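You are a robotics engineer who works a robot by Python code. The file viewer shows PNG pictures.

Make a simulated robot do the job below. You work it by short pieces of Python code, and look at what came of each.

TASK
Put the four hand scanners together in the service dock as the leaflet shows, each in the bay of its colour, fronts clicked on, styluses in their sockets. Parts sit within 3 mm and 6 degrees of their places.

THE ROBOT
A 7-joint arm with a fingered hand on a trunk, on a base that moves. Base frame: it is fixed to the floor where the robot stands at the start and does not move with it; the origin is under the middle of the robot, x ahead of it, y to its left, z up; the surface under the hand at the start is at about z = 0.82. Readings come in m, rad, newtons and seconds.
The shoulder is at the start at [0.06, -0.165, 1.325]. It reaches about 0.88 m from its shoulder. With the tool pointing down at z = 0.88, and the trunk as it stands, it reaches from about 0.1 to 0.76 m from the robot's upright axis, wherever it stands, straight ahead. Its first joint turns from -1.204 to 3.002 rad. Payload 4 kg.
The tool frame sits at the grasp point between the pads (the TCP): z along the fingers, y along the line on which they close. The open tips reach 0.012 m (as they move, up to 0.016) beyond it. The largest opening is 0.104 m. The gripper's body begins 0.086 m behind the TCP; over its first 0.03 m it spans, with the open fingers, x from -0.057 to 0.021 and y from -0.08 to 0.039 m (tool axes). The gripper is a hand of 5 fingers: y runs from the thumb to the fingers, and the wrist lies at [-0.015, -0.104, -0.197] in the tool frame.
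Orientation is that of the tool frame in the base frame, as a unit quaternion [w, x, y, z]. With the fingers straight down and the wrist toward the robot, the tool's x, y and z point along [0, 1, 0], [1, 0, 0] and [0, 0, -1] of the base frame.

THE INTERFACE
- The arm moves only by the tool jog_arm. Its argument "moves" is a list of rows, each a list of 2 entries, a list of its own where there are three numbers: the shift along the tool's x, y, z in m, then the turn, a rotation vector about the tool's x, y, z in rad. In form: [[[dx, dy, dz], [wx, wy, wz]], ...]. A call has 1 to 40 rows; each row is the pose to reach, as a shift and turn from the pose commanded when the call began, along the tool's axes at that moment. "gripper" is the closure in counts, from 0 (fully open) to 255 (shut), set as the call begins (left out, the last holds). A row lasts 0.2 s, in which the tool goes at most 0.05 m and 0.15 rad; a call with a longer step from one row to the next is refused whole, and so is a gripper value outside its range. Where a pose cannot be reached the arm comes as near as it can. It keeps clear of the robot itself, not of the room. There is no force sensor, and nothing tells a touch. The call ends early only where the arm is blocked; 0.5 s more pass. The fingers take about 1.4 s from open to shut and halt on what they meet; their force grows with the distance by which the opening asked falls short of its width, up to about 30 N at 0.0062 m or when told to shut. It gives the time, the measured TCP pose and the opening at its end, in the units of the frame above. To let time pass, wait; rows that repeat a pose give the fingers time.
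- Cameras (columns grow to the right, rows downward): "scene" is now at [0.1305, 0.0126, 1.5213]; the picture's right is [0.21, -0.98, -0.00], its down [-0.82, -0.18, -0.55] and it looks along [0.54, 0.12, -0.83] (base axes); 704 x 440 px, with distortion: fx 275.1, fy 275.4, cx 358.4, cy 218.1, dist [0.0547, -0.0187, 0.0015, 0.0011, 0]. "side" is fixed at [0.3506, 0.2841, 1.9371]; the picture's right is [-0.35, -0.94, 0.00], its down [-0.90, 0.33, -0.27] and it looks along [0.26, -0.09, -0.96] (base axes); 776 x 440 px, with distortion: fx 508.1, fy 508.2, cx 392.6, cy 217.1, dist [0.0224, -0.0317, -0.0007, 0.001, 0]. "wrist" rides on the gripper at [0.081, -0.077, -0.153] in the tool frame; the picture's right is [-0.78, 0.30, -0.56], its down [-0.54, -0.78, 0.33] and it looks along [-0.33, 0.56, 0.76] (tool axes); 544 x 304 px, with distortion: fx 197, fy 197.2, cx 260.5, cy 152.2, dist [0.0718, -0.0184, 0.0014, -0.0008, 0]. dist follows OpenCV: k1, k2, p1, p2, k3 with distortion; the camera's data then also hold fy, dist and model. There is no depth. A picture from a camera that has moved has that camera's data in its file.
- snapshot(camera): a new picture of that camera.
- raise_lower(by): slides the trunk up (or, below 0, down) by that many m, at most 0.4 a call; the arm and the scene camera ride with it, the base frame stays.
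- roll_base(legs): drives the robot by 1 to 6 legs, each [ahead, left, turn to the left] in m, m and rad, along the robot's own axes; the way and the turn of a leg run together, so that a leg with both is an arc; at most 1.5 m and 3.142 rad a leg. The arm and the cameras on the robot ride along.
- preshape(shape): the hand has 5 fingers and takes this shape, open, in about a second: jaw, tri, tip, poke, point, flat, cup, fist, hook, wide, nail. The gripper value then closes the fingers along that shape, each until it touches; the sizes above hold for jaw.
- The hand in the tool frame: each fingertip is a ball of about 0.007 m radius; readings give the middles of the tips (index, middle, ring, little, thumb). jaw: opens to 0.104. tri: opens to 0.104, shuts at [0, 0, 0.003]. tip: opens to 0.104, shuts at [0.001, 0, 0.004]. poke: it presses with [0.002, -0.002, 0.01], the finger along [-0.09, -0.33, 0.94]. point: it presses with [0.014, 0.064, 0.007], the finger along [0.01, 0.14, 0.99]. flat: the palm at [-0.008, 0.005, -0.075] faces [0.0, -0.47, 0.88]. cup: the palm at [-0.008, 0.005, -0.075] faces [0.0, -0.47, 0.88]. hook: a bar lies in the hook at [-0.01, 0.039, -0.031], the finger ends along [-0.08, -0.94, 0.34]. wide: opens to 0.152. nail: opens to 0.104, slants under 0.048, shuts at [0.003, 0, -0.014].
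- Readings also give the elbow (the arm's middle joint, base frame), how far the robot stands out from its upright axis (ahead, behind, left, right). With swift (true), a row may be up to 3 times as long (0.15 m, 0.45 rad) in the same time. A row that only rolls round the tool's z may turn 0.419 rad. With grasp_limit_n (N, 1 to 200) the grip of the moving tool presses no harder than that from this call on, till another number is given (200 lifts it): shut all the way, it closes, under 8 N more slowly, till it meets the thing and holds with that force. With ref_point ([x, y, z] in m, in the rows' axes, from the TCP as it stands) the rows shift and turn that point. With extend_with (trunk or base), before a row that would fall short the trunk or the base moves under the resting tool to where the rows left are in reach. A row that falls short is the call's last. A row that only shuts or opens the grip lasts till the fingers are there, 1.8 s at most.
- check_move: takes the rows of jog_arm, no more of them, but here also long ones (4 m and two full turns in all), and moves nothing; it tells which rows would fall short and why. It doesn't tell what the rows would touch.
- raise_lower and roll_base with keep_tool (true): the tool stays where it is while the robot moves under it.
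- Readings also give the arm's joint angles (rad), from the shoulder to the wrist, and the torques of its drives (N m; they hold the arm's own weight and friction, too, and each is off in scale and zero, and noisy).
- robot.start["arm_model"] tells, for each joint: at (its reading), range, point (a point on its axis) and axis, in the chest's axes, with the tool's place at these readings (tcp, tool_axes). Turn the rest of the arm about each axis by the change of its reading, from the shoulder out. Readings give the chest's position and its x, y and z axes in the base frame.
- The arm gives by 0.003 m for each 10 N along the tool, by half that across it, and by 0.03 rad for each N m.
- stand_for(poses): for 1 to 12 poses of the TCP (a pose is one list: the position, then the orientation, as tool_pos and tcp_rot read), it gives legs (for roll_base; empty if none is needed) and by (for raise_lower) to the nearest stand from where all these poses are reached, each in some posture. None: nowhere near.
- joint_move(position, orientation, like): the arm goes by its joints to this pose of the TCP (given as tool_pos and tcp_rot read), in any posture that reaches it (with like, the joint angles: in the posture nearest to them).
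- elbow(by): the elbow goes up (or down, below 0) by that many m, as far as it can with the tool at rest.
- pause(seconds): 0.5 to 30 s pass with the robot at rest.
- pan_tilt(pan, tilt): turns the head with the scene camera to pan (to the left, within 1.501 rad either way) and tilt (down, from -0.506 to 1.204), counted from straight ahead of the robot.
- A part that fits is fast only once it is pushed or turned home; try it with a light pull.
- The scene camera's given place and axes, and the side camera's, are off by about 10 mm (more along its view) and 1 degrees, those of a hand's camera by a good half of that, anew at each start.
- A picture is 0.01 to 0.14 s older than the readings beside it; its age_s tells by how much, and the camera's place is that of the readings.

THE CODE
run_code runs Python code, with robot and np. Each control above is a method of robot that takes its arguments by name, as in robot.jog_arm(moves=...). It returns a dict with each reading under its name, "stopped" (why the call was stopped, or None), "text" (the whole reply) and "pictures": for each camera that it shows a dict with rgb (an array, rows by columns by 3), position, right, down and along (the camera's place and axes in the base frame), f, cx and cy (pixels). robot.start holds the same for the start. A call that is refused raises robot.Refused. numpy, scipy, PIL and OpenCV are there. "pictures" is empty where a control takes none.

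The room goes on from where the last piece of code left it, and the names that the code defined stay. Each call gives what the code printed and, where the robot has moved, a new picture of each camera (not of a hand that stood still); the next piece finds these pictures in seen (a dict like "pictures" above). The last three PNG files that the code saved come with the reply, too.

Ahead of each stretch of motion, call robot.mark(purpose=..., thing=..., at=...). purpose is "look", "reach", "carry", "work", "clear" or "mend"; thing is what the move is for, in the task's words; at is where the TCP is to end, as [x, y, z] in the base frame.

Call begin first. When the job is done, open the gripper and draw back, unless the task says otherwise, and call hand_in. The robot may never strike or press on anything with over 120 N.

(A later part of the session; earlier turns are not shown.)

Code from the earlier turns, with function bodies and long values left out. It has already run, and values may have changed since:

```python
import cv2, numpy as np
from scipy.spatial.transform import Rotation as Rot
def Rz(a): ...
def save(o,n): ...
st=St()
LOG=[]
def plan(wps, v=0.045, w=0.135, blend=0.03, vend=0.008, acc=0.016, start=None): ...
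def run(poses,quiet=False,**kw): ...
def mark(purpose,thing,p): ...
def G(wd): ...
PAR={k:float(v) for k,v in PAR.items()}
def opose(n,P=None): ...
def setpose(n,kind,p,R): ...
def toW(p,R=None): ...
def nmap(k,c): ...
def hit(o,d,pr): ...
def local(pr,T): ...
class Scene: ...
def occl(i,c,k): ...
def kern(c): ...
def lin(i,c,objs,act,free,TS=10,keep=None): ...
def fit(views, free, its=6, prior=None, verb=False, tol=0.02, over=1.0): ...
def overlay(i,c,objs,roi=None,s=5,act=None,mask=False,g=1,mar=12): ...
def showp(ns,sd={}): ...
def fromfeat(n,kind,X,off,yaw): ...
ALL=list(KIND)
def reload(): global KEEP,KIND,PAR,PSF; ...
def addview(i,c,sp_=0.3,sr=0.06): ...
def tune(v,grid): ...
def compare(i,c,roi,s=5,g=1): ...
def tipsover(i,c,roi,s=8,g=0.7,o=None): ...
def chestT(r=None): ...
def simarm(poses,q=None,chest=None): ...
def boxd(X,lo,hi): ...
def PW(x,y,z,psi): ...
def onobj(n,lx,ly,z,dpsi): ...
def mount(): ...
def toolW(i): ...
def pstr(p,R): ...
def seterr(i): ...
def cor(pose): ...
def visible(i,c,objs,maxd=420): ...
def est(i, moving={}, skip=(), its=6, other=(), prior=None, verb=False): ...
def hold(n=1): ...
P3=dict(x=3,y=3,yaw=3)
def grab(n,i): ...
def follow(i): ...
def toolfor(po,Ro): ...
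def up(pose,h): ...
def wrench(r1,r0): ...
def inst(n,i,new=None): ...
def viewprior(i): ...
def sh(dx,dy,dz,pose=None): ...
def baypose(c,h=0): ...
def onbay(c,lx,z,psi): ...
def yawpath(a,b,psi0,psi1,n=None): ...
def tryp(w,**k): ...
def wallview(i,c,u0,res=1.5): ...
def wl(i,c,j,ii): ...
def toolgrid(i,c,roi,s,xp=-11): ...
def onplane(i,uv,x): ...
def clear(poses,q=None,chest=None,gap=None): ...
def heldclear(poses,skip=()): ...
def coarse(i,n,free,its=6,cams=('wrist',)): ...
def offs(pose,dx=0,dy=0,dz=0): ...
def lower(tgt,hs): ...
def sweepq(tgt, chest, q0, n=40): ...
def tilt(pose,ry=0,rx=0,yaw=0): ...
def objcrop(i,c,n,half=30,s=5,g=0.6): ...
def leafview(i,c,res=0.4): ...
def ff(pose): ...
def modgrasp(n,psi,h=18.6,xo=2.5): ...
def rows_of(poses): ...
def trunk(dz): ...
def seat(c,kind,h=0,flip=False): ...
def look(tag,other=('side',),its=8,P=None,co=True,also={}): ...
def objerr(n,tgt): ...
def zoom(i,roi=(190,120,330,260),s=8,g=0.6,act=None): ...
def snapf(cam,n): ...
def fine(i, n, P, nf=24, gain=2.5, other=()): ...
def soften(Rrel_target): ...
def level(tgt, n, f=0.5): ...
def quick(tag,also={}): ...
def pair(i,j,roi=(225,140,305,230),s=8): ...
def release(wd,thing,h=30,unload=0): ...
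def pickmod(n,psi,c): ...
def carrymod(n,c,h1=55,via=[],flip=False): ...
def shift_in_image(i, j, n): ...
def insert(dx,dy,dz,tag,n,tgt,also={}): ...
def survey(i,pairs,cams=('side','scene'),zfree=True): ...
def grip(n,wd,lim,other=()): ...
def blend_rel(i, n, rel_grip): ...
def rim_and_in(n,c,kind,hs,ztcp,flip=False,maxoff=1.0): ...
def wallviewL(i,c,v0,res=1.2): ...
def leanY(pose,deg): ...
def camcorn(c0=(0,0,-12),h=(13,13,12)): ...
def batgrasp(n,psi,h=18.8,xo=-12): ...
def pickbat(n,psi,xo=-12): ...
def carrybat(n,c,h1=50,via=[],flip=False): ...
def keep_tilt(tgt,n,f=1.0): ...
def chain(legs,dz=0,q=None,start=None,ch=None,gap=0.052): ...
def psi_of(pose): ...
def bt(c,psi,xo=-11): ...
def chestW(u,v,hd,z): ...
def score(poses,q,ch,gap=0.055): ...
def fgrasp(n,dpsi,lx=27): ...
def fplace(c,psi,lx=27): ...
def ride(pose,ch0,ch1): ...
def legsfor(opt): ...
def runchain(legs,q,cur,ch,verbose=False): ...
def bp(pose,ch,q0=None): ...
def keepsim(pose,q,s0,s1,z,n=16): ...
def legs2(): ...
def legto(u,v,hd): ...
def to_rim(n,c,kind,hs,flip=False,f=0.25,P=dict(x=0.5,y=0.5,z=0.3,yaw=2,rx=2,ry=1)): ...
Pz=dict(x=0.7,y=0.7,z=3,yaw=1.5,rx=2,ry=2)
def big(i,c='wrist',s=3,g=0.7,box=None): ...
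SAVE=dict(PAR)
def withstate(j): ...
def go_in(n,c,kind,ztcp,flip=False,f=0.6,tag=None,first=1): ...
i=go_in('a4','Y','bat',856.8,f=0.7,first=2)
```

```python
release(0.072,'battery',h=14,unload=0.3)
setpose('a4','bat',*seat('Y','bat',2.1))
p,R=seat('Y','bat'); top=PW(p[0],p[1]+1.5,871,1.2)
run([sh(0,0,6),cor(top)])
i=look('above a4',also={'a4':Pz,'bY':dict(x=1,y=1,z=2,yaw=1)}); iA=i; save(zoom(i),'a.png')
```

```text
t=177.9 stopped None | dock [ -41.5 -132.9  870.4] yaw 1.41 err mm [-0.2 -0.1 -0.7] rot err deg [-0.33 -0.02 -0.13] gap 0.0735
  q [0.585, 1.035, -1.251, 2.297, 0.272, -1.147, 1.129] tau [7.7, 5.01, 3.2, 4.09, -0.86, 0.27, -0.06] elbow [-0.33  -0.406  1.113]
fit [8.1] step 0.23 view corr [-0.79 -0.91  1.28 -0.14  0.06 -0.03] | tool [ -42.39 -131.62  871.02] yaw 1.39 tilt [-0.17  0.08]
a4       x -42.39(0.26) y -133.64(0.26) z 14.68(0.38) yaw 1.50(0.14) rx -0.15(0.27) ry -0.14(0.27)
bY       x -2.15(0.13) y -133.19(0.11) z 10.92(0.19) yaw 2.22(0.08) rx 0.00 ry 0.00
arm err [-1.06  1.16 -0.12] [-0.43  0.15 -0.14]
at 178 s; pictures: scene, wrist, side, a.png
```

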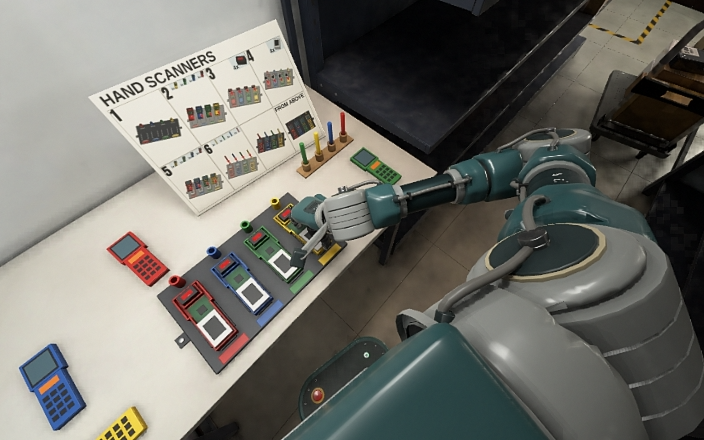

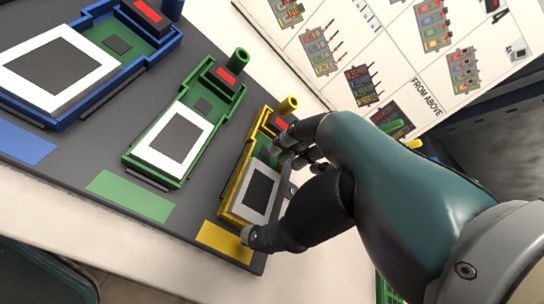

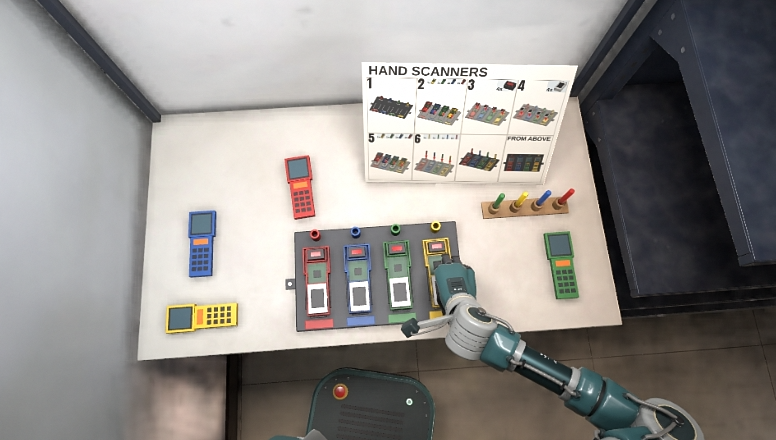

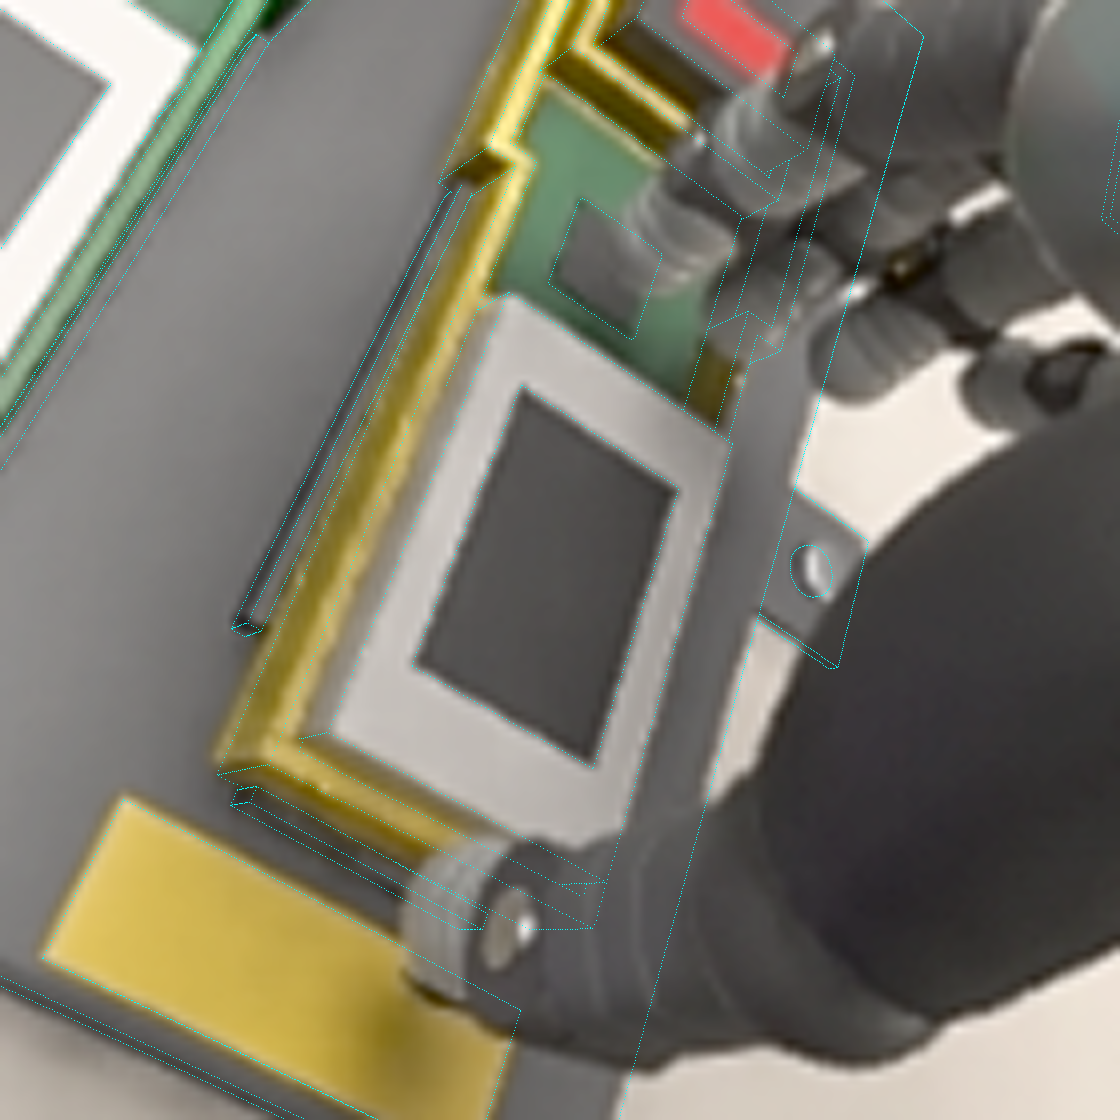

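```python
PAR['bY.z']=10.0; PAR['bY.yaw']=1.4; est(i,{'bY':dict(x=1,y=1,yaw=1),'a4':Pz}); seterr(i)
mark('work','battery',PW(p[0],p[1]+1.5,858,1.2)[0])
r0=st.r
run([sh(0,0,0),sh(0,0,-1),sh(0,0,-3),sh(0,0,-6),sh(0,0,-9),sh(0,0,-12),sh(0,0,-14)],gripper=G(0.026))
print(st.r['fingertips']); wrench(st.r,r0)
i=look('press a4',also={'a4':Pz}); save(zoom(i),'a.png')
```

```text
fit [7.7] step 0.06 view corr [-0.63 -1.11  1.5  -0.12  0.13 -0.02] | tool [ -42.4  -131.72  871.11] yaw 1.41 tilt [-0.14  0.15]
bY       x -1.88(0.06) y -132.95(0.04) z 10.00 yaw 1.56(0.04) rx 0.00 ry 0.00
a4       x -42.56(0.25) y -133.59(0.25) z 14.96(0.36) yaw 1.51(0.14) rx 0.00(0.26) ry 0.04(0.27)
t=180.5 stopped None | dock [ -40.7 -131.5  865.5] yaw 1.57 err mm [0.7 1.3 8.4] rot err deg [-0.12 -0.31  0.03] gap 0.0273
  q [0.574, 1.03, -1.251, 2.278, 0.257, -1.124, 1.129] tau [2.06, 4.81, -1.32, -1.29, 0.44, -0.18, -0.24] elbow [-0.331 -0.405  1.113]
[[0.0061, 0.0199, 0.0044], [-0.0113, 0.02, 0.0035], [-0.0266, 0.0211, -0.0003], [-0.0434, 0.0225, -0.0117], [0.0007, -0.0213, 0.0028]]
F [-5.5 -0.1 20.2] M [-0.38 -0.51 -0.37] | F only [-4.1 -1.5 20.8]
fit [7.9] step 0.18 view corr [ 0.1   1.41  1.86 -0.11  0.16 -0.04] | tool [ -41.69 -131.38  866.05] yaw 1.56 tilt [ 0.05 -0.25]
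a4       x -42.35(0.42) y -133.33(0.38) z 14.88(0.54) yaw 1.50(0.25) rx 0.10(0.48) ry -0.01(0.49)
arm err [-0.36  1.39  8.9 ] [-0.21 -0.18  0.03]
at 181 s; pictures: scene, wrist, side, a.png
```

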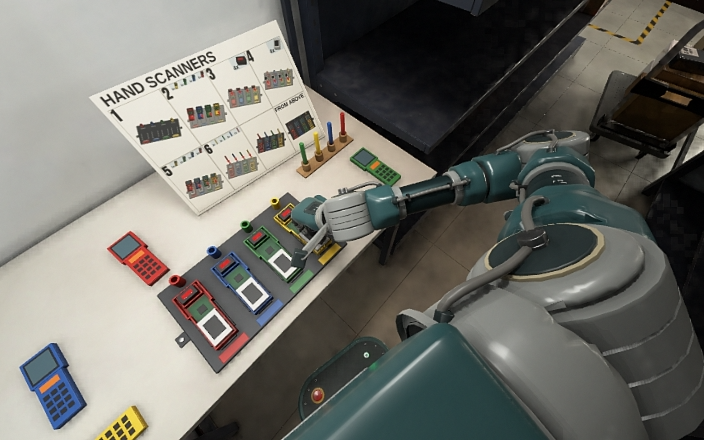

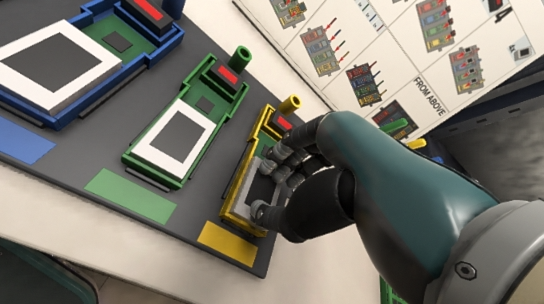

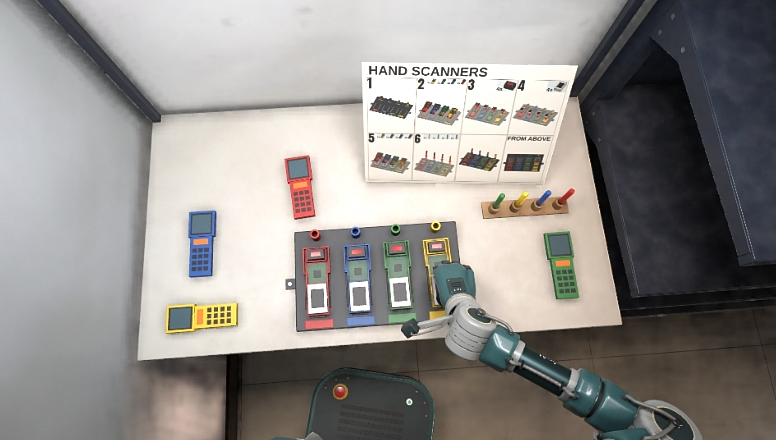

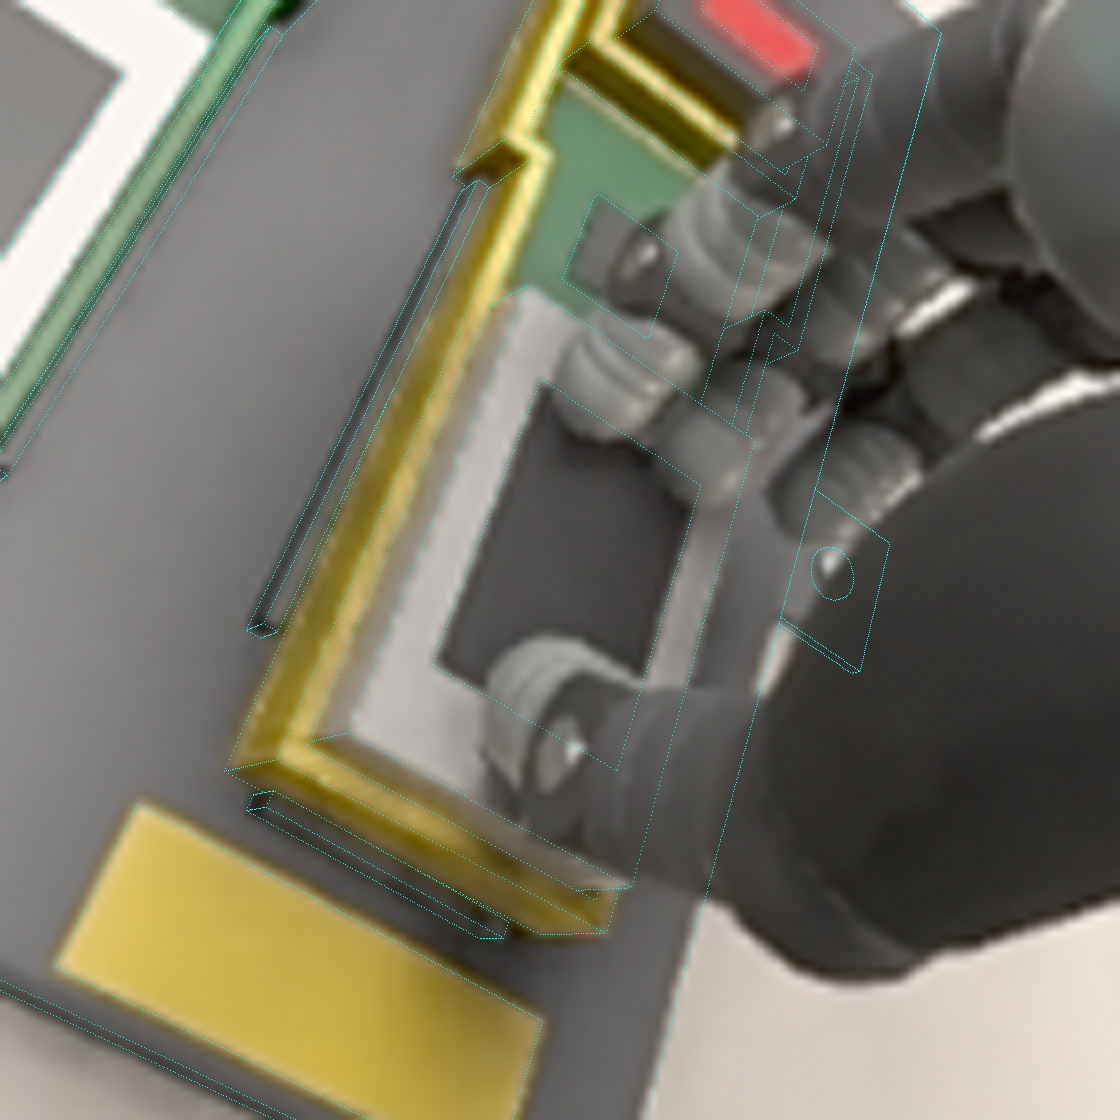

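```python
def seat(c,kind,h=0,flip=False):
    p,R=opose('b'+c)
    if kind=='mod': return p+R@[56.9,0,2.8+h],R@Rz(np.pi/2+np.pi*flip)
    if kind=='bat': return p+R@[-40,0,2.6+h],R@Rz(np.pi*flip)
    if kind=='front': return p+R@[0,0,15.9+h],R
def fgrasp(n,dpsi=90,lx=24.5,h=12.0): return onobj(n,lx,0,h,dpsi)
gG=fgrasp('fG'); cur=(st.p,st.R); FF=np.array([-0.0006,0.0006,0])
w=[up(cur,28),PW(10,-300,890,60),ff(up(gG,36)),ff(up(gG,20))]
ps=plan(w,blend=0.03,acc=0.014,vend=0.006); clear(ps+[gG],gap=0.068); ps=tryp(w,blend=0.03,acc=0.014,vend=0.006)
sm=simarm(ps); print(np.array([a[0] for a in sm]).round(2))
```

```text
sim ok True q_end [ 1.02  0.85 -1.32  0.71  2.06 -1.49 -2.09] margin 0.22 maxstep 0.39 elbow [-231. -387. 1149.] {'shelfUp': (28, 'fore'), 'shelfMid': (82, 'thumb'), 'styl': (47, 'knuck')}
sim ok True q_end [ 1.05  0.89 -1.31  0.78  2.05 -1.5  -2.05] margin 0.22 maxstep 0.39 elbow [-238. -394. 1159.] {'shelfUp': (28, 'fore'), 'styl': (47, 'knuck')}
16 every row is in reach

[[ 0.58  1.04 -1.25  2.28  0.29 -1.12  1.12]
 [ 0.62  1.07 -1.23  2.3   0.35 -1.1   1.07]
 [ 0.66  1.15 -1.25  2.25  0.47 -0.93  0.91]
 [ 0.72  1.21 -1.27  2.18  0.64 -0.78  0.68]
 [ 0.8   1.25 -1.32  2.1   0.87 -0.66  0.39]
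 [ 0.88  1.27 -1.37  2.01  1.16 -0.6   0.03]
 [ 0.93  1.27 -1.4   1.91  1.47 -0.6  -0.37]
 [ 0.95  1.26 -1.39  1.8   1.72 -0.67 -0.71]
 [ 0.96  1.23 -1.36  1.69  1.89 -0.79 -0.99]
 [ 0.97  1.19 -1.33  1.56  1.99 -0.92 -1.22]
 [ 0.98  1.14 -1.31  1.4   2.05 -1.07 -1.43]
 [ 1.    1.08 -1.3   1.23  2.08 -1.22 -1.62]
 [ 1.03  1.01 -1.3   1.04  2.08 -1.37 -1.82]
 [ 1.06  0.94 -1.31  0.87  2.06 -1.48 -1.97]
 [ 1.05  0.9  -1.31  0.79  2.05 -1.5  -2.03]
 [ 1.05  0.89 -1.31  0.78  2.05 -1.5  -2.05]]
at 181 s; pictures: scene, wrist, side
```

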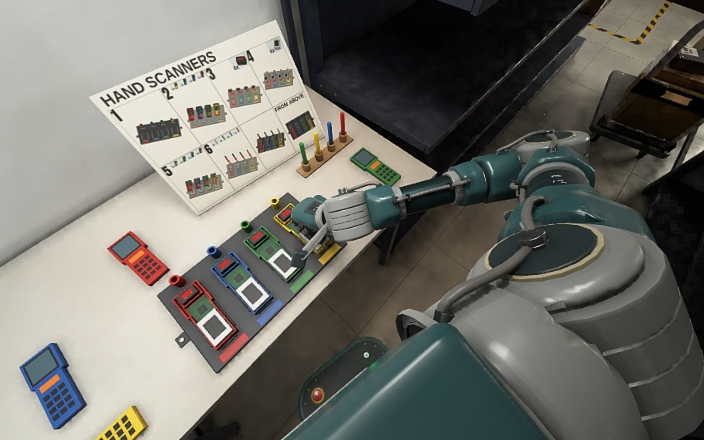

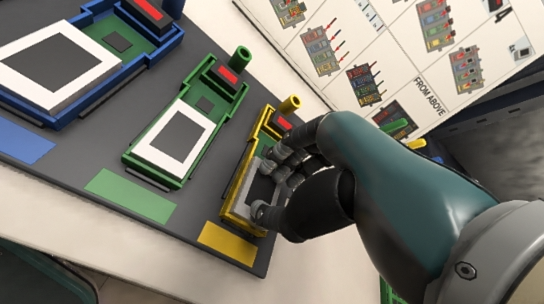

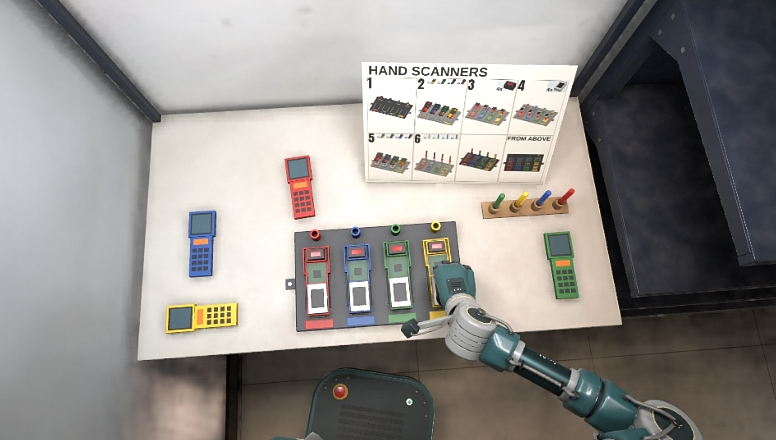

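```python
cur=(st.p,st.R); c2=up(cur,20)
w=[PW(-30,-165,880,12),PW(5,-280,874,52),ff(up(gG,25)),ff(up(gG,18))]
ps=plan(w,blend=0.03,acc=0.016,vend=0.005,start=c2); clear([c2]+ps,gap=0.068)
mark('clear','battery',c2[0]); run([up(cur,10),c2],quiet=True)
mark('reach','green front',gG[0]); run(ps,gripper=G(0.068))
i=look('over fG',also={'fG':P3}); save(zoom(i,roi=(140,90,340,260),s=6),'a.png')
survey(i,[('a4','Y','bat'),('bY','Y','back'),('bG','G','back'),('a3','G','bat')])
```

```text
sim ok True q_end [ 1.05  0.88 -1.33  0.77  2.07 -1.49 -2.05] margin 0.22 maxstep 0.40 elbow [-237. -394. 1159.] {'shelfUp': (36, 'fore'), 'shelfMid': (82, 'thumb'), 'styl': (47, 'knuck')}
t=185.3 stopped None | dock [  21.9 -412.2  850.6] yaw 90.14 err mm [-1.4 -1.2 -0.4] rot err deg [-0.11 -0.02  0.03] gap 0.0678
  q [1.042, 0.923, -1.319, 0.852, 2.058, -1.471, -2.018] tau [13.59, 6.06, 3.57, 0.62, 0.52, -0.25, 0.0] elbow [-0.248 -0.401  1.16 ]
fit [9.9] step 0.02 view corr [ 0.06  1.21  0.63  0.13  0.03 -0.1 ] | tool [  21.53 -410.15  851.24] yaw 89.90 tilt [-0.15 -0.07]
fG       x -3.18(0.14) y -410.95(0.08) z 0.00 yaw -0.30(0.06) rx 0.00 ry 0.00
arm err [-1.74  0.86  0.23] [-0.15 -0.07 -0.2 ]
[10.1, 8.2]
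a4 Y [-0.43  0.31  1.86] yaw -0.04 sd z 0.34
bY Y [-0.27  0.73  0.27] yaw 1.58 sd z 0.00
bG G [0.94 1.01 0.09] yaw 0.26 sd z 0.00
a3 G [-0.31  0.36  2.44] yaw 0.68 sd z 0.32
at 185 s; pictures: scene, wrist, side, a.png
```

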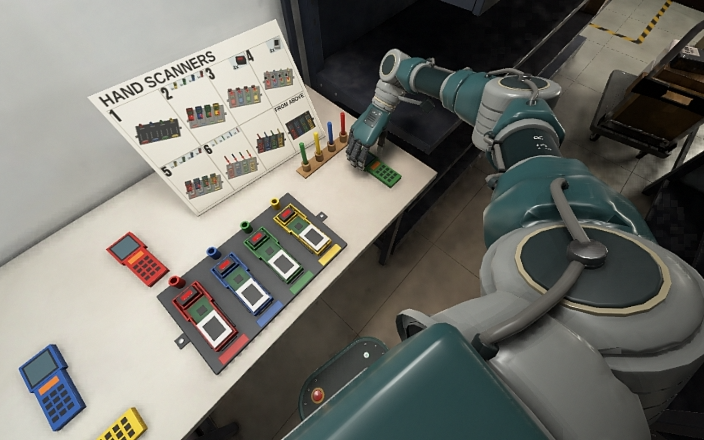

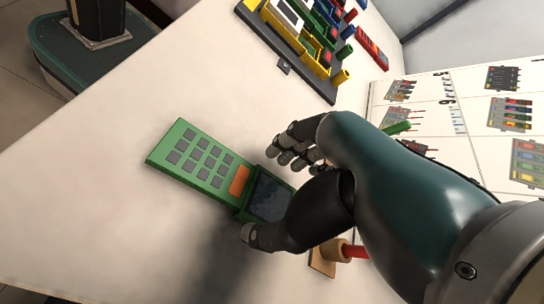

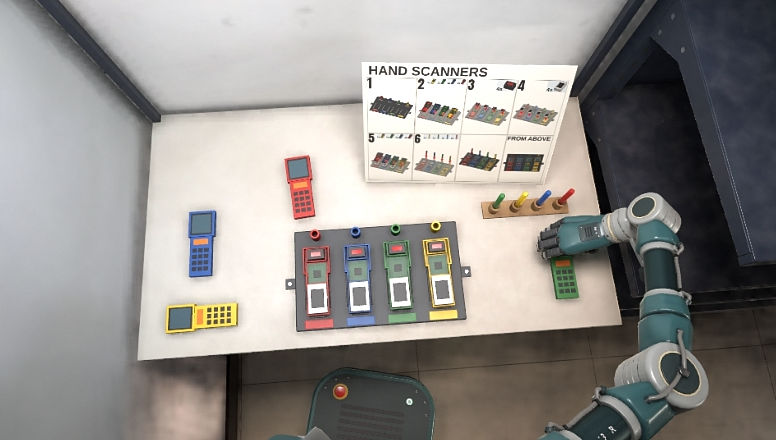

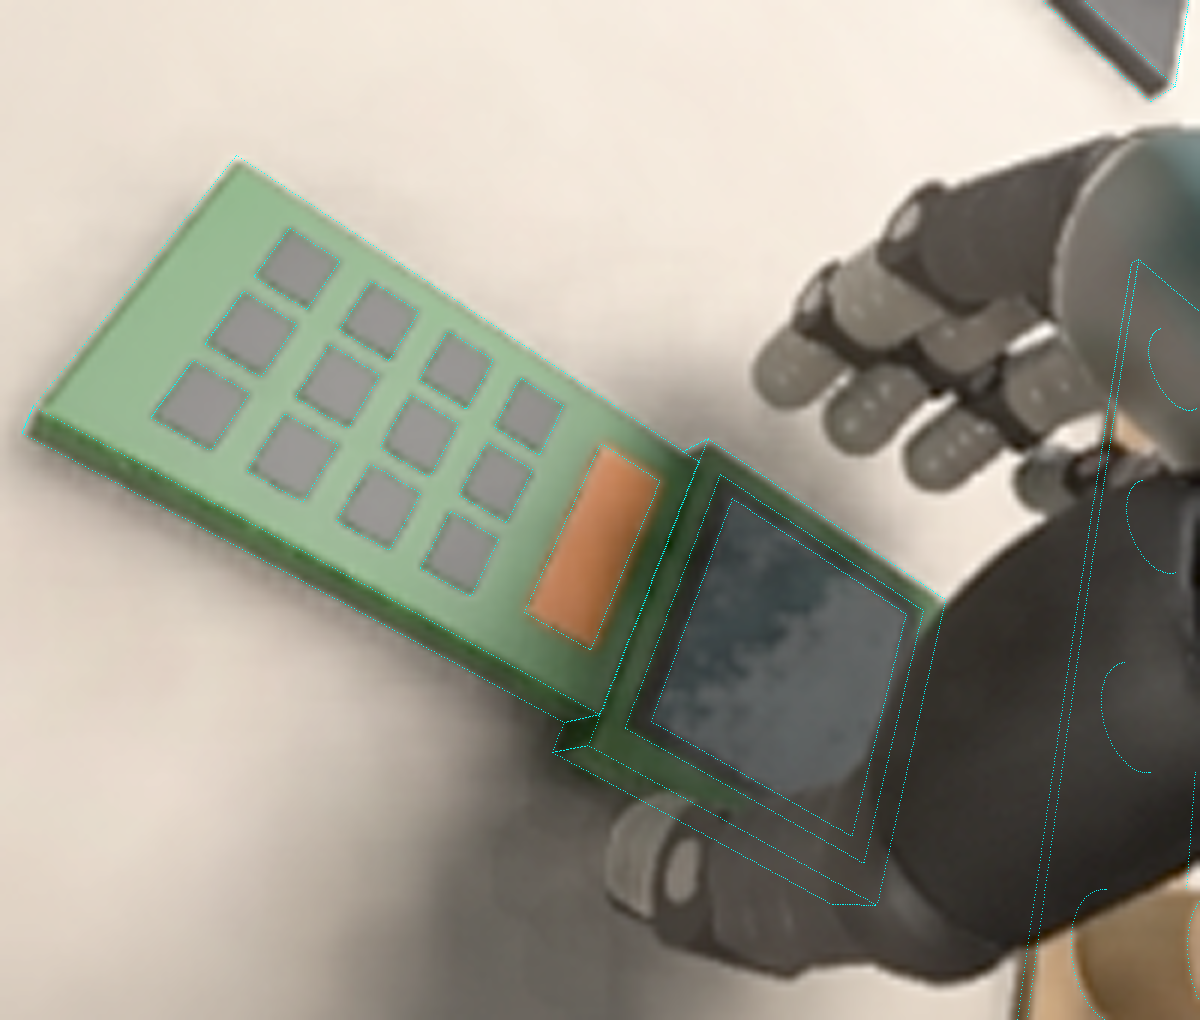

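```python
gG=fgrasp('fG')
run(plan([cor(gG)],vend=0.003,acc=0.006)); i=grip('fG',0.050,22,other=('side',))
st.rel0=(st.rel[0]+[0,-0.5,0.3],st.rel[1]); st.rel=st.rel0
tg=toolfor(*seat('G','front')); cur=(st.p,st.R); print(toW(*tg)[0])
w=[up(cur,22),PW(22,-250,888,90),ff(up(tg,32)),ff(up(tg,15))]
ps=tryp(w,blend=0.025,acc=0.013,vend=0.005); heldclear(ps); save(zoom(i,roi=(140,90,340,260),s=6),'a.png')
```

```text
t=186.5 stopped None | dock [  21.9 -412.2  832.2] yaw 89.91 err mm [-1.2 -0.3 -0.6] rot err deg [-0.25 -0.2   0.01] gap 0.0678
  q [1.016, 0.887, -1.312, 0.785, 2.054, -1.464, -2.059] tau [13.32, 5.57, 3.25, 0.23, 0.5, -0.39, -0.08] elbow [-0.24  -0.393  1.153]
t=187.8 stopped None | dock [  22.  -412.1  832.1] yaw 90.25 err mm [-1.1 -0.1 -0.7] rot err deg [-0.38 -0.1   0.35] gap 0.0501
  q [1.016, 0.887, -1.312, 0.785, 2.054, -1.464, -2.059] tau [13.52, 5.77, 3.09, 0.44, 0.56, -0.27, -0.01] elbow [-0.24  -0.393  1.153]
[[0.0058, 0.0338, 0.0037], [-0.0111, 0.0338, 0.0045], [-0.0284, 0.0331, -0.0007], [-0.0423, 0.0304, -0.0122], [0.0007, -0.0336, 0.003]]
fit [9.2] step 0.04 view corr [-0.85  0.78  0.32  0.06  0.1  -0.17] | tool [  21.48 -411.38  832.68] yaw 89.90 tilt [-0.13 -0.02]
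fG       x -3.58(0.14) y -410.45(0.09) z 0.00 yaw -2.45(0.07) rx 0.00 ry 0.00
fit [9.2, 8.3] step 0.02 view corr [-0.22  0.61 -0.06  0.12  0.13 -0.11] | tool [  21.94 -411.28  832.34] yaw 89.97 tilt [-0.07  0.01]
fG       x -3.06(0.08) y -410.11(0.07) z -0.84(0.10) yaw -2.40(0.06) rx 0.00 ry 0.00
in hand [25.    1.17 12.19] [-2.37 -0.01  0.07]
[ 24.46483052 -42.3083716  859.24554755]
sim ok True q_end [ 1.06  0.7  -1.46  1.7   1.7  -1.   -1.03] margin 0.52 maxstep 0.18 elbow [-188. -358. 1134.] {'shelfUp': (40, 'fore'), 'shelfMid': (88, 'thumb'), 'styl': (47, 'knuck')}
13 every row is in reach

held {'dock': 15.5, 'bG': 16.2, 'a3': 6.6, 'a4': 22.1, 'm3': 7.5, 'm4': 22.1}
at 188 s; pictures: scene, wrist, side, a.png
```

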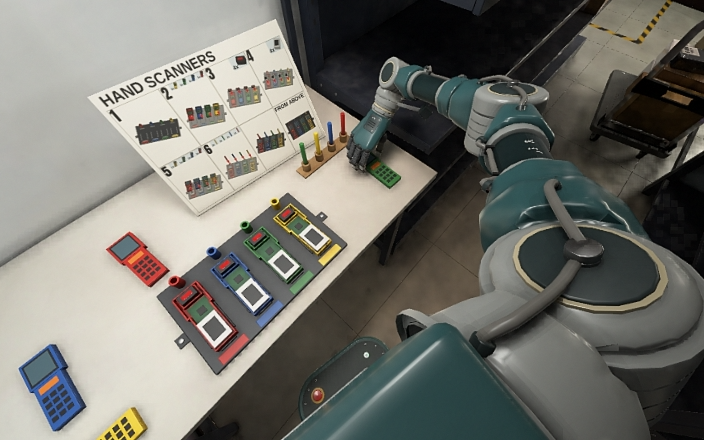

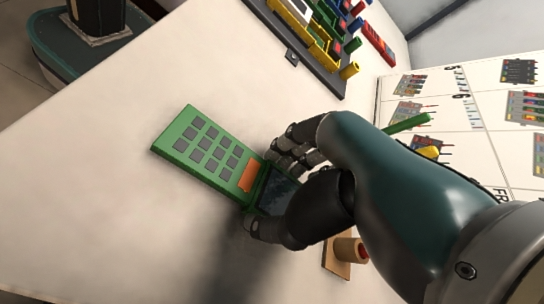

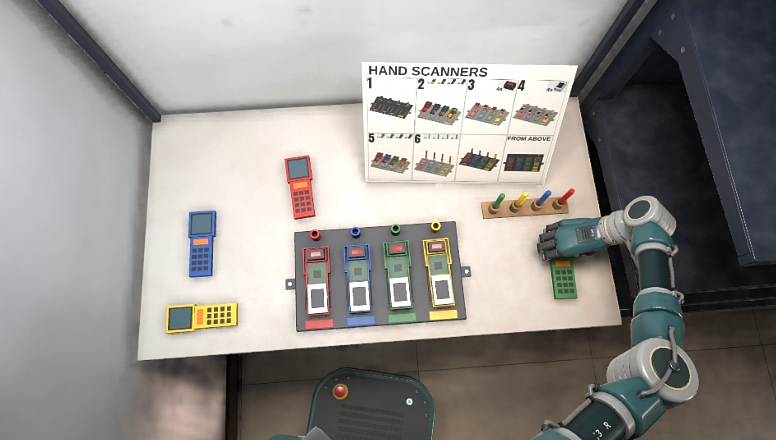

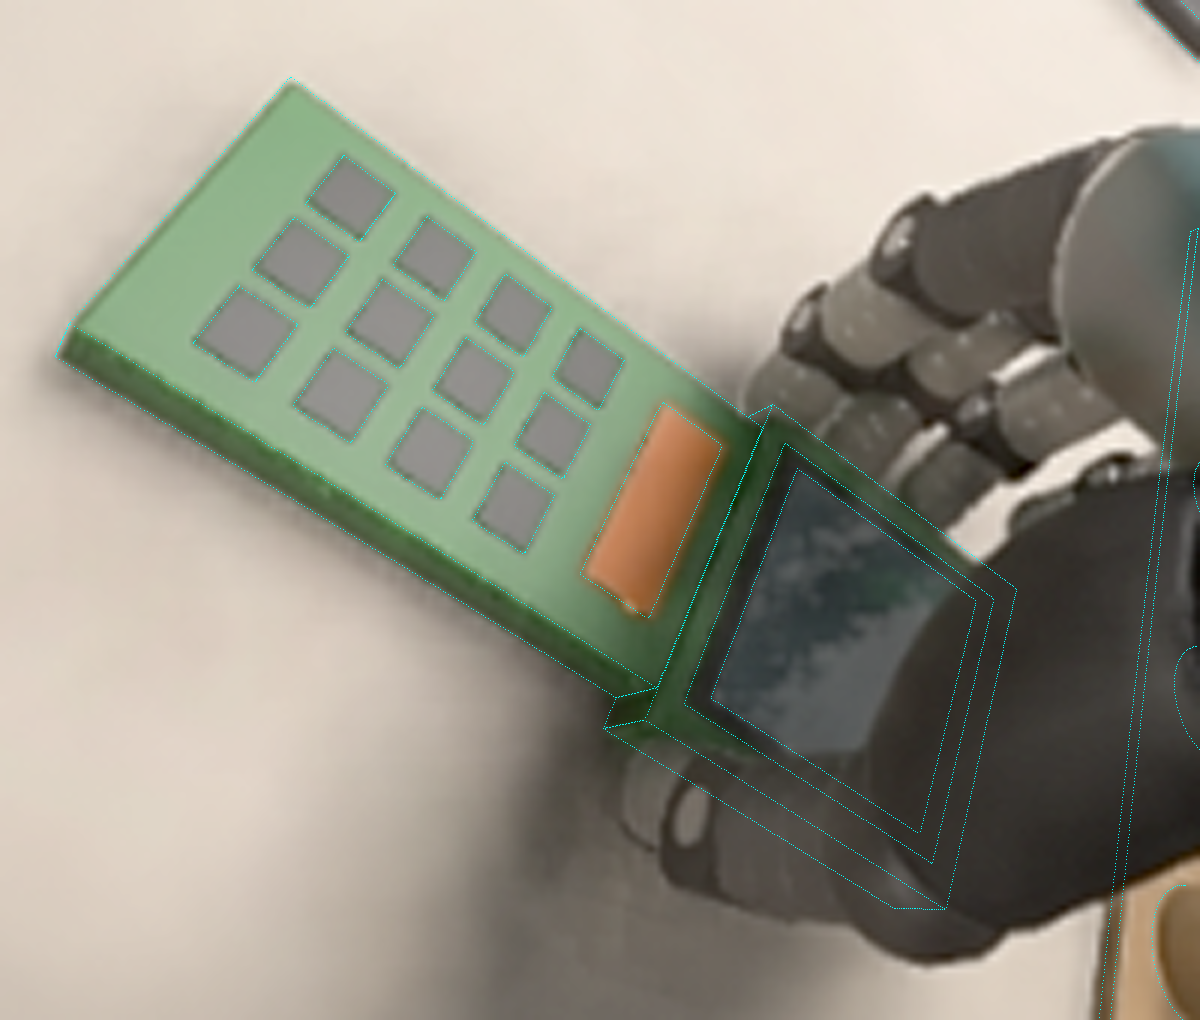

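```python
w=[up(cur,22),PW(22,-250,890,90),ff(up(tg,34)),ff(up(tg,18))]
ps=plan(w,blend=0.025,acc=0.013,vend=0.005)
mark('carry','green front',tg[0]); run(ps); i=look('over front G'); objerr('fG',seat('G','front')); print(st.r['fingertips'])
ZR=(130,90,340,260); save(zoom(i,roi=ZR,s=6),'a.png')
```

```text
t=191.2 stopped None | dock [ 24.8 -42.4 876.3] yaw 92.68 err mm [-0.4  0.3 -0.9] rot err deg [-0.01 -0.25  0.03] gap 0.0518
  q [1.052, 0.705, -1.45, 1.714, 1.682, -1.002, -1.014] tau [12.92, 1.14, 4.9, 2.38, 0.43, 0.5, -0.07] elbow [-0.189 -0.358  1.135]
fit [7.1, 9.2] step 0.03 view corr [-0.05 -0.1   1.65  0.09 -0.06  0.  ] | tool [ 24.02 -42.02 877.43] yaw 92.61 tilt [-0.08 -0.43]
fG       x -0.16(0.04) y -42.93(0.08) z 42.92(0.15) yaw 1.08(0.09) rx -0.24(0.15) ry -1.96(0.19)
in hand [24.29  0.22 13.33] [-1.53 -1.54 -0.15]
arm err [-1.2   0.68  0.19] [-0.02 -0.44 -0.04]
fG off target [ 0.38 -0.12 17.16] rot xyz [-0.22 -1.97  0.8 ]
[[0.0058, 0.0338, 0.0037], [-0.0111, 0.0338, 0.0045], [-0.0267, 0.0326, -0.0001], [-0.043, 0.0302, -0.0121], [-0.0003, -0.035, 0.003]]
at 191 s; pictures: scene, wrist, side, a.png
```

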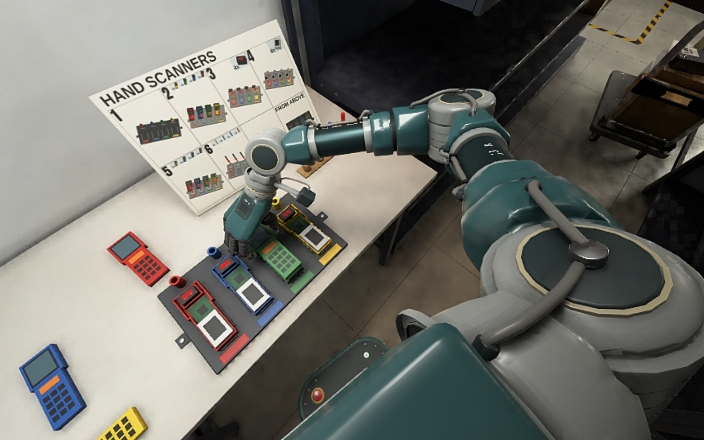

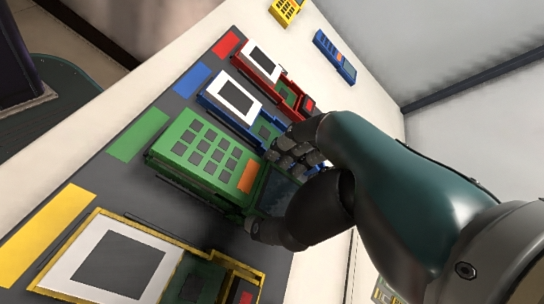

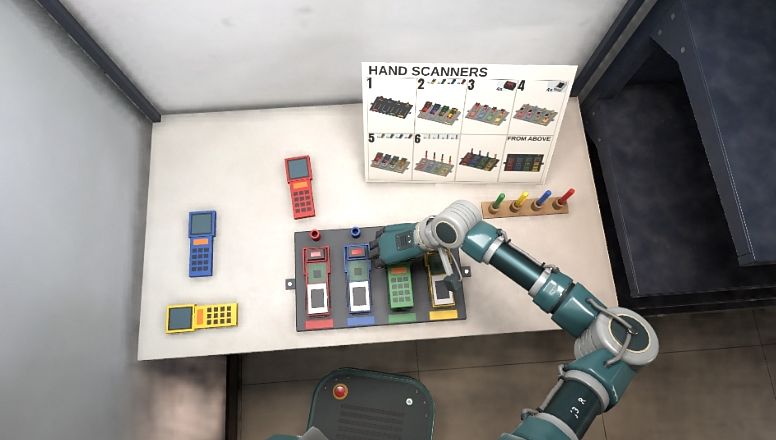

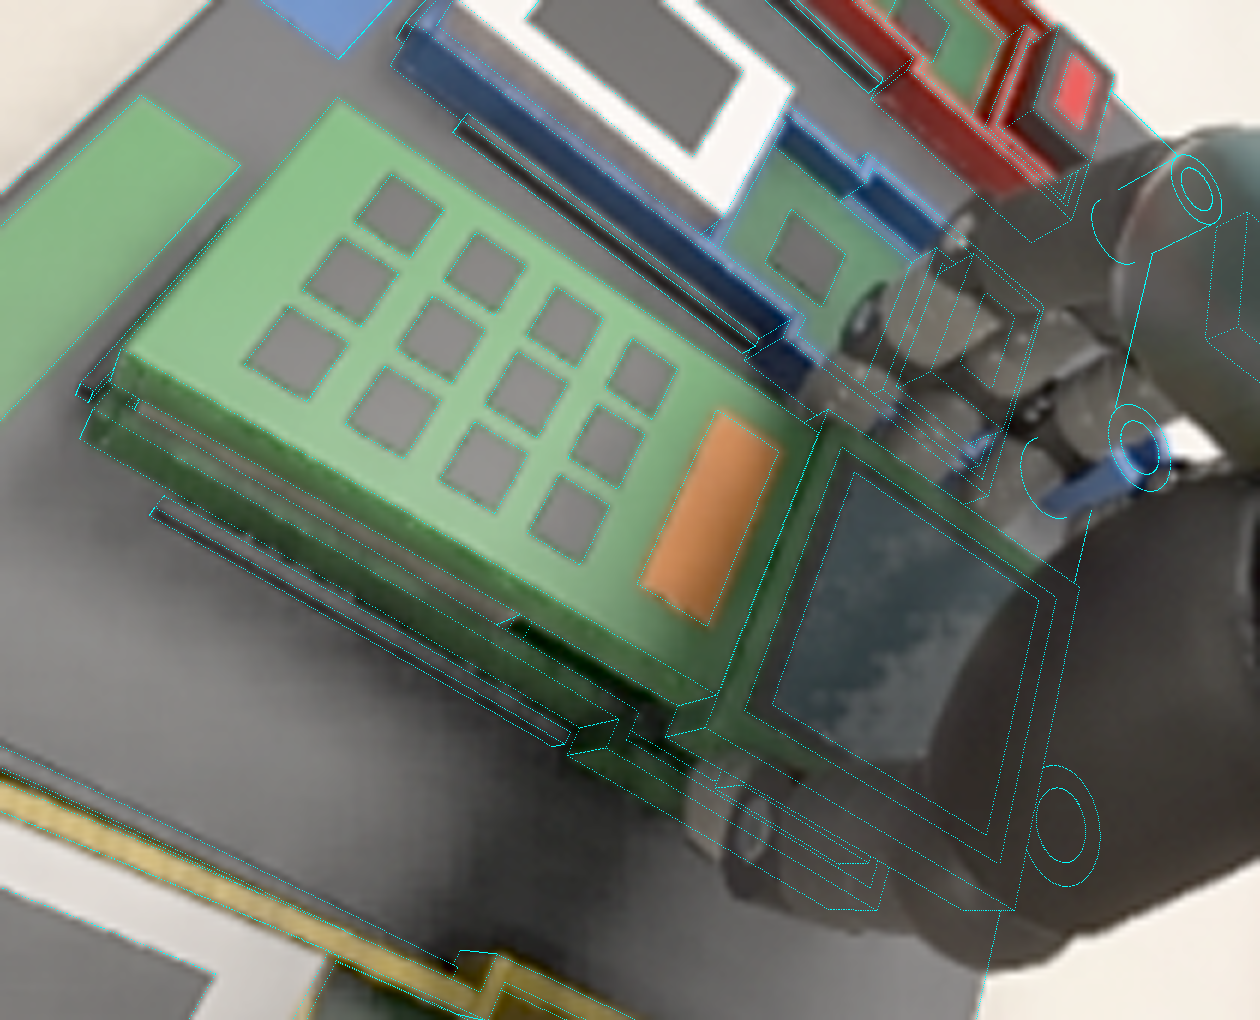

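```python
BAT={'R':'a2','B':'a1','G':'a3','Y':'a4'}
def fseat(c,f=0.8):
    p,R=seat(c,'front'); pb,Rb=opose(BAT[c]); s,_=seat(c,'bat'); d=R.T@(pb-s); a=Rot.from_matrix(R.T@Rb).as_rotvec()[2]*f*0.6
    return p+R@[min(d[0]-0.2,0.3)*f,d[1]*f+40*a,0],R@Rz(a)
def front_to(n,c,hs,tgt,f=0.2,P=None,tag='rim'):
    run(lower(keep_tilt(tgt,n,f),hs)); j=len(LOG)-1
    i=look('%s front %s'%(tag,c),co=False,P=P or dict(x=1,y=1,z=1,yaw=1,rx=1,ry=1.5)); objerr(n,tgt); print(st.r['fingertips']); wrench(st.r,LOG[j]['r']); save(zoom(i,roi=ZR,s=6),'a.png'); return i
objerr('a3',seat('G','bat')); T=fseat('G'); print(T[0]-seat('G','front')[0]); objerr('fG',T)
i=front_to('fG','G',[15.5,13,11.6],T)
```

```text
a3 off target [-0.31  0.36  2.44] rot xyz [-0.13 -0.18  0.68]
[-0.4130609   0.51512493  0.        ]
fG off target [ 0.79 -0.63 17.16] rot xyz [-0.21 -1.97  0.47]
t=192.1 stopped None | dock [ 22.9 -42.4 870.8] yaw 92.23 err mm [-1.9 -0.1 -0.2] rot err deg [-0.15  0.04  0.05] gap 0.0518
  q [1.044, 0.689, -1.45, 1.681, 1.705, -1.019, -1.021] tau [13.31, 0.58, 4.96, 2.86, 0.4, 0.5, -0.01] elbow [-0.187 -0.353  1.131]
fit [7.2, 9.3] step 0.02 view corr [-0.4   0.31 -0.1   0.01 -0.05  0.02] | tool [ 23.22 -41.7  871.37] yaw 92.25 tilt [0.04 1.52]
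fG       x -1.42(0.05) y -42.58(0.08) z 37.93(0.14) yaw 0.76(0.08) rx -0.23(0.15) ry 0.05(0.18)
in hand [24.32  0.07 13.09] [-1.5  -1.46 -0.3 ]
arm err [-1.57  0.62  0.36] [-0.06 -0.07  0.08]
fG off target [-0.47 -0.28 12.17] rot xyz [-0.23  0.05  0.15]
[[0.0058, 0.0338, 0.0037], [-0.0111, 0.0338, 0.0045], [-0.0267, 0.0326, -0.0001], [-0.043, 0.0302, -0.0121], [-0.0003, -0.035, 0.003]]
F [ 0.6 -1.4 -1.1] M [0.46 0.13 0.09] | F only [ 0.3 -0.3 -0.7]
at 192 s; pictures: scene, wrist, side, a.png
```

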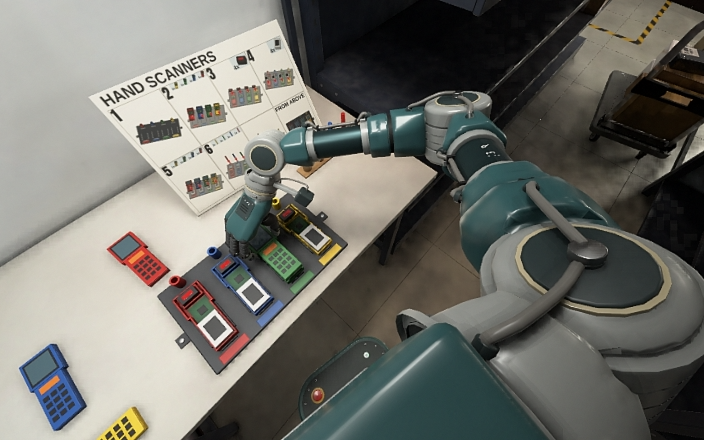

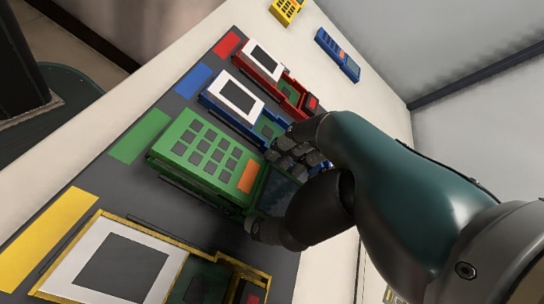

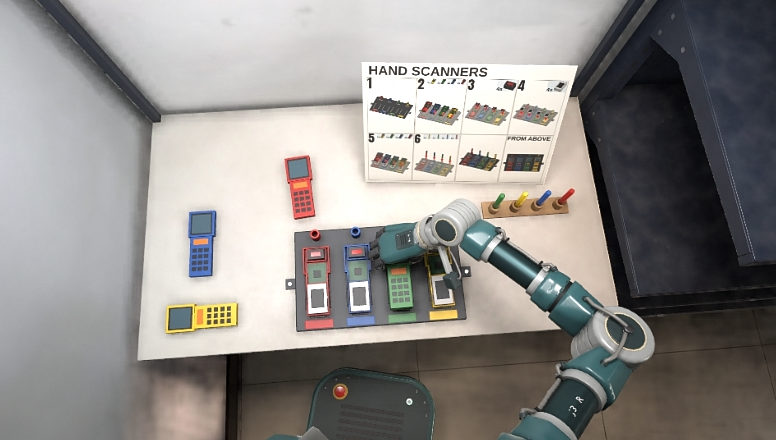

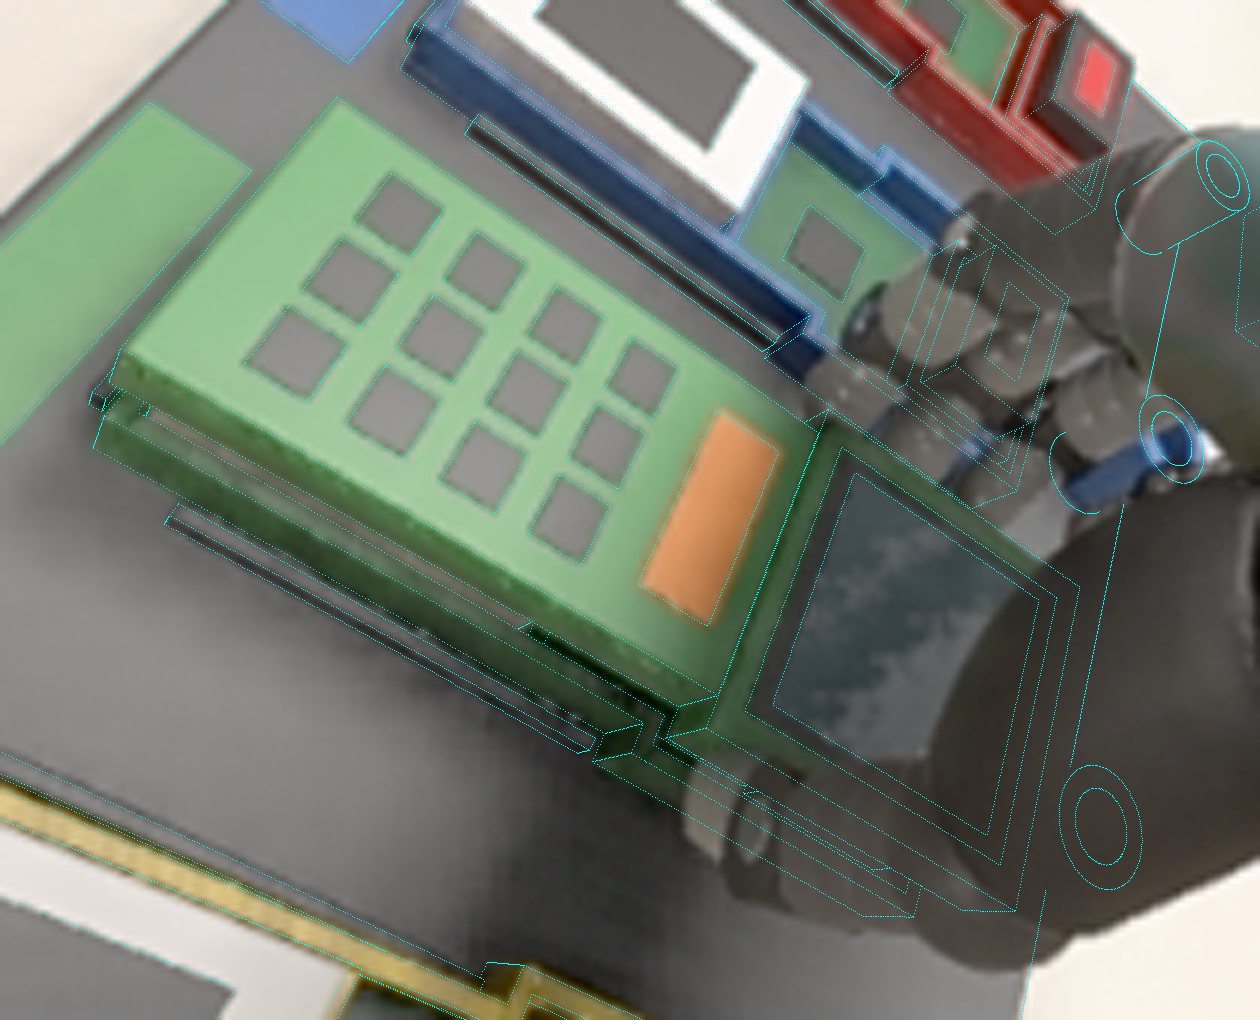

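```python
def front_over(n,c,T,h0,hend=3.0):
    S=fseat(c,0.3); j=len(LOG)-1
    run(lower(keep_tilt(T,n,1),[h0-0.7,h0-3,6.8])+lower(keep_tilt(S,n,0.7),[hend+1.5,hend]))
    i=look('low front %s'%c,co=False,P=dict(x=1,y=1,z=1,yaw=1,rx=1,ry=2)); objerr(n,seat(c,'front')); print(st.r['fingertips']); wrench(st.r,LOG[j]['r']); save(zoom(i,roi=ZR,s=6),'a.png'); return i
i=front_over('fG','G',T,12.2)
```

```text
t=193.3 stopped None | dock [ 25.8 -42.5 861.6] yaw 91.76 err mm [ 0.3 -0.  -0.3] rot err deg [-0.01  0.2  -0.06] gap 0.0518
  q [1.026, 0.682, -1.452, 1.66, 1.7, -1.005, -1.031] tau [13.25, 0.57, 5.01, 2.66, 0.45, 0.49, -0.06] elbow [-0.186 -0.348  1.127]
fit [7.1, 9.1] step 0.02 view corr [ 0.39  0.86  1.32 -0.02  0.01 -0.02] | tool [ 24.44 -42.15 861.61] yaw 91.73 tilt [0.12 1.65]
fG       x -0.31(0.05) y -42.83(0.08) z 28.27(0.14) yaw 0.25(0.08) rx -0.24(0.15) ry 0.34(0.18)
in hand [24.39  0.04 13.05] [-1.48 -1.31 -0.37]
arm err [-1.08  0.37 -0.25] [-0.06  0.08 -0.08]
fG off target [ 0.23 -0.01  2.51] rot xyz [-0.24  0.34 -0.02]
[[0.0058, 0.0338, 0.0037], [-0.0111, 0.0338, 0.0045], [-0.0267, 0.0326, -0.0001], [-0.043, 0.0302, -0.0121], [-0.0003, -0.035, 0.003]]
F [-1.   0.3  0.5] M [-0.18 -0.22 -0.16] | F only [-0.2  0.   0.2]
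at 193 s; pictures: scene, wrist, side, a.png
```

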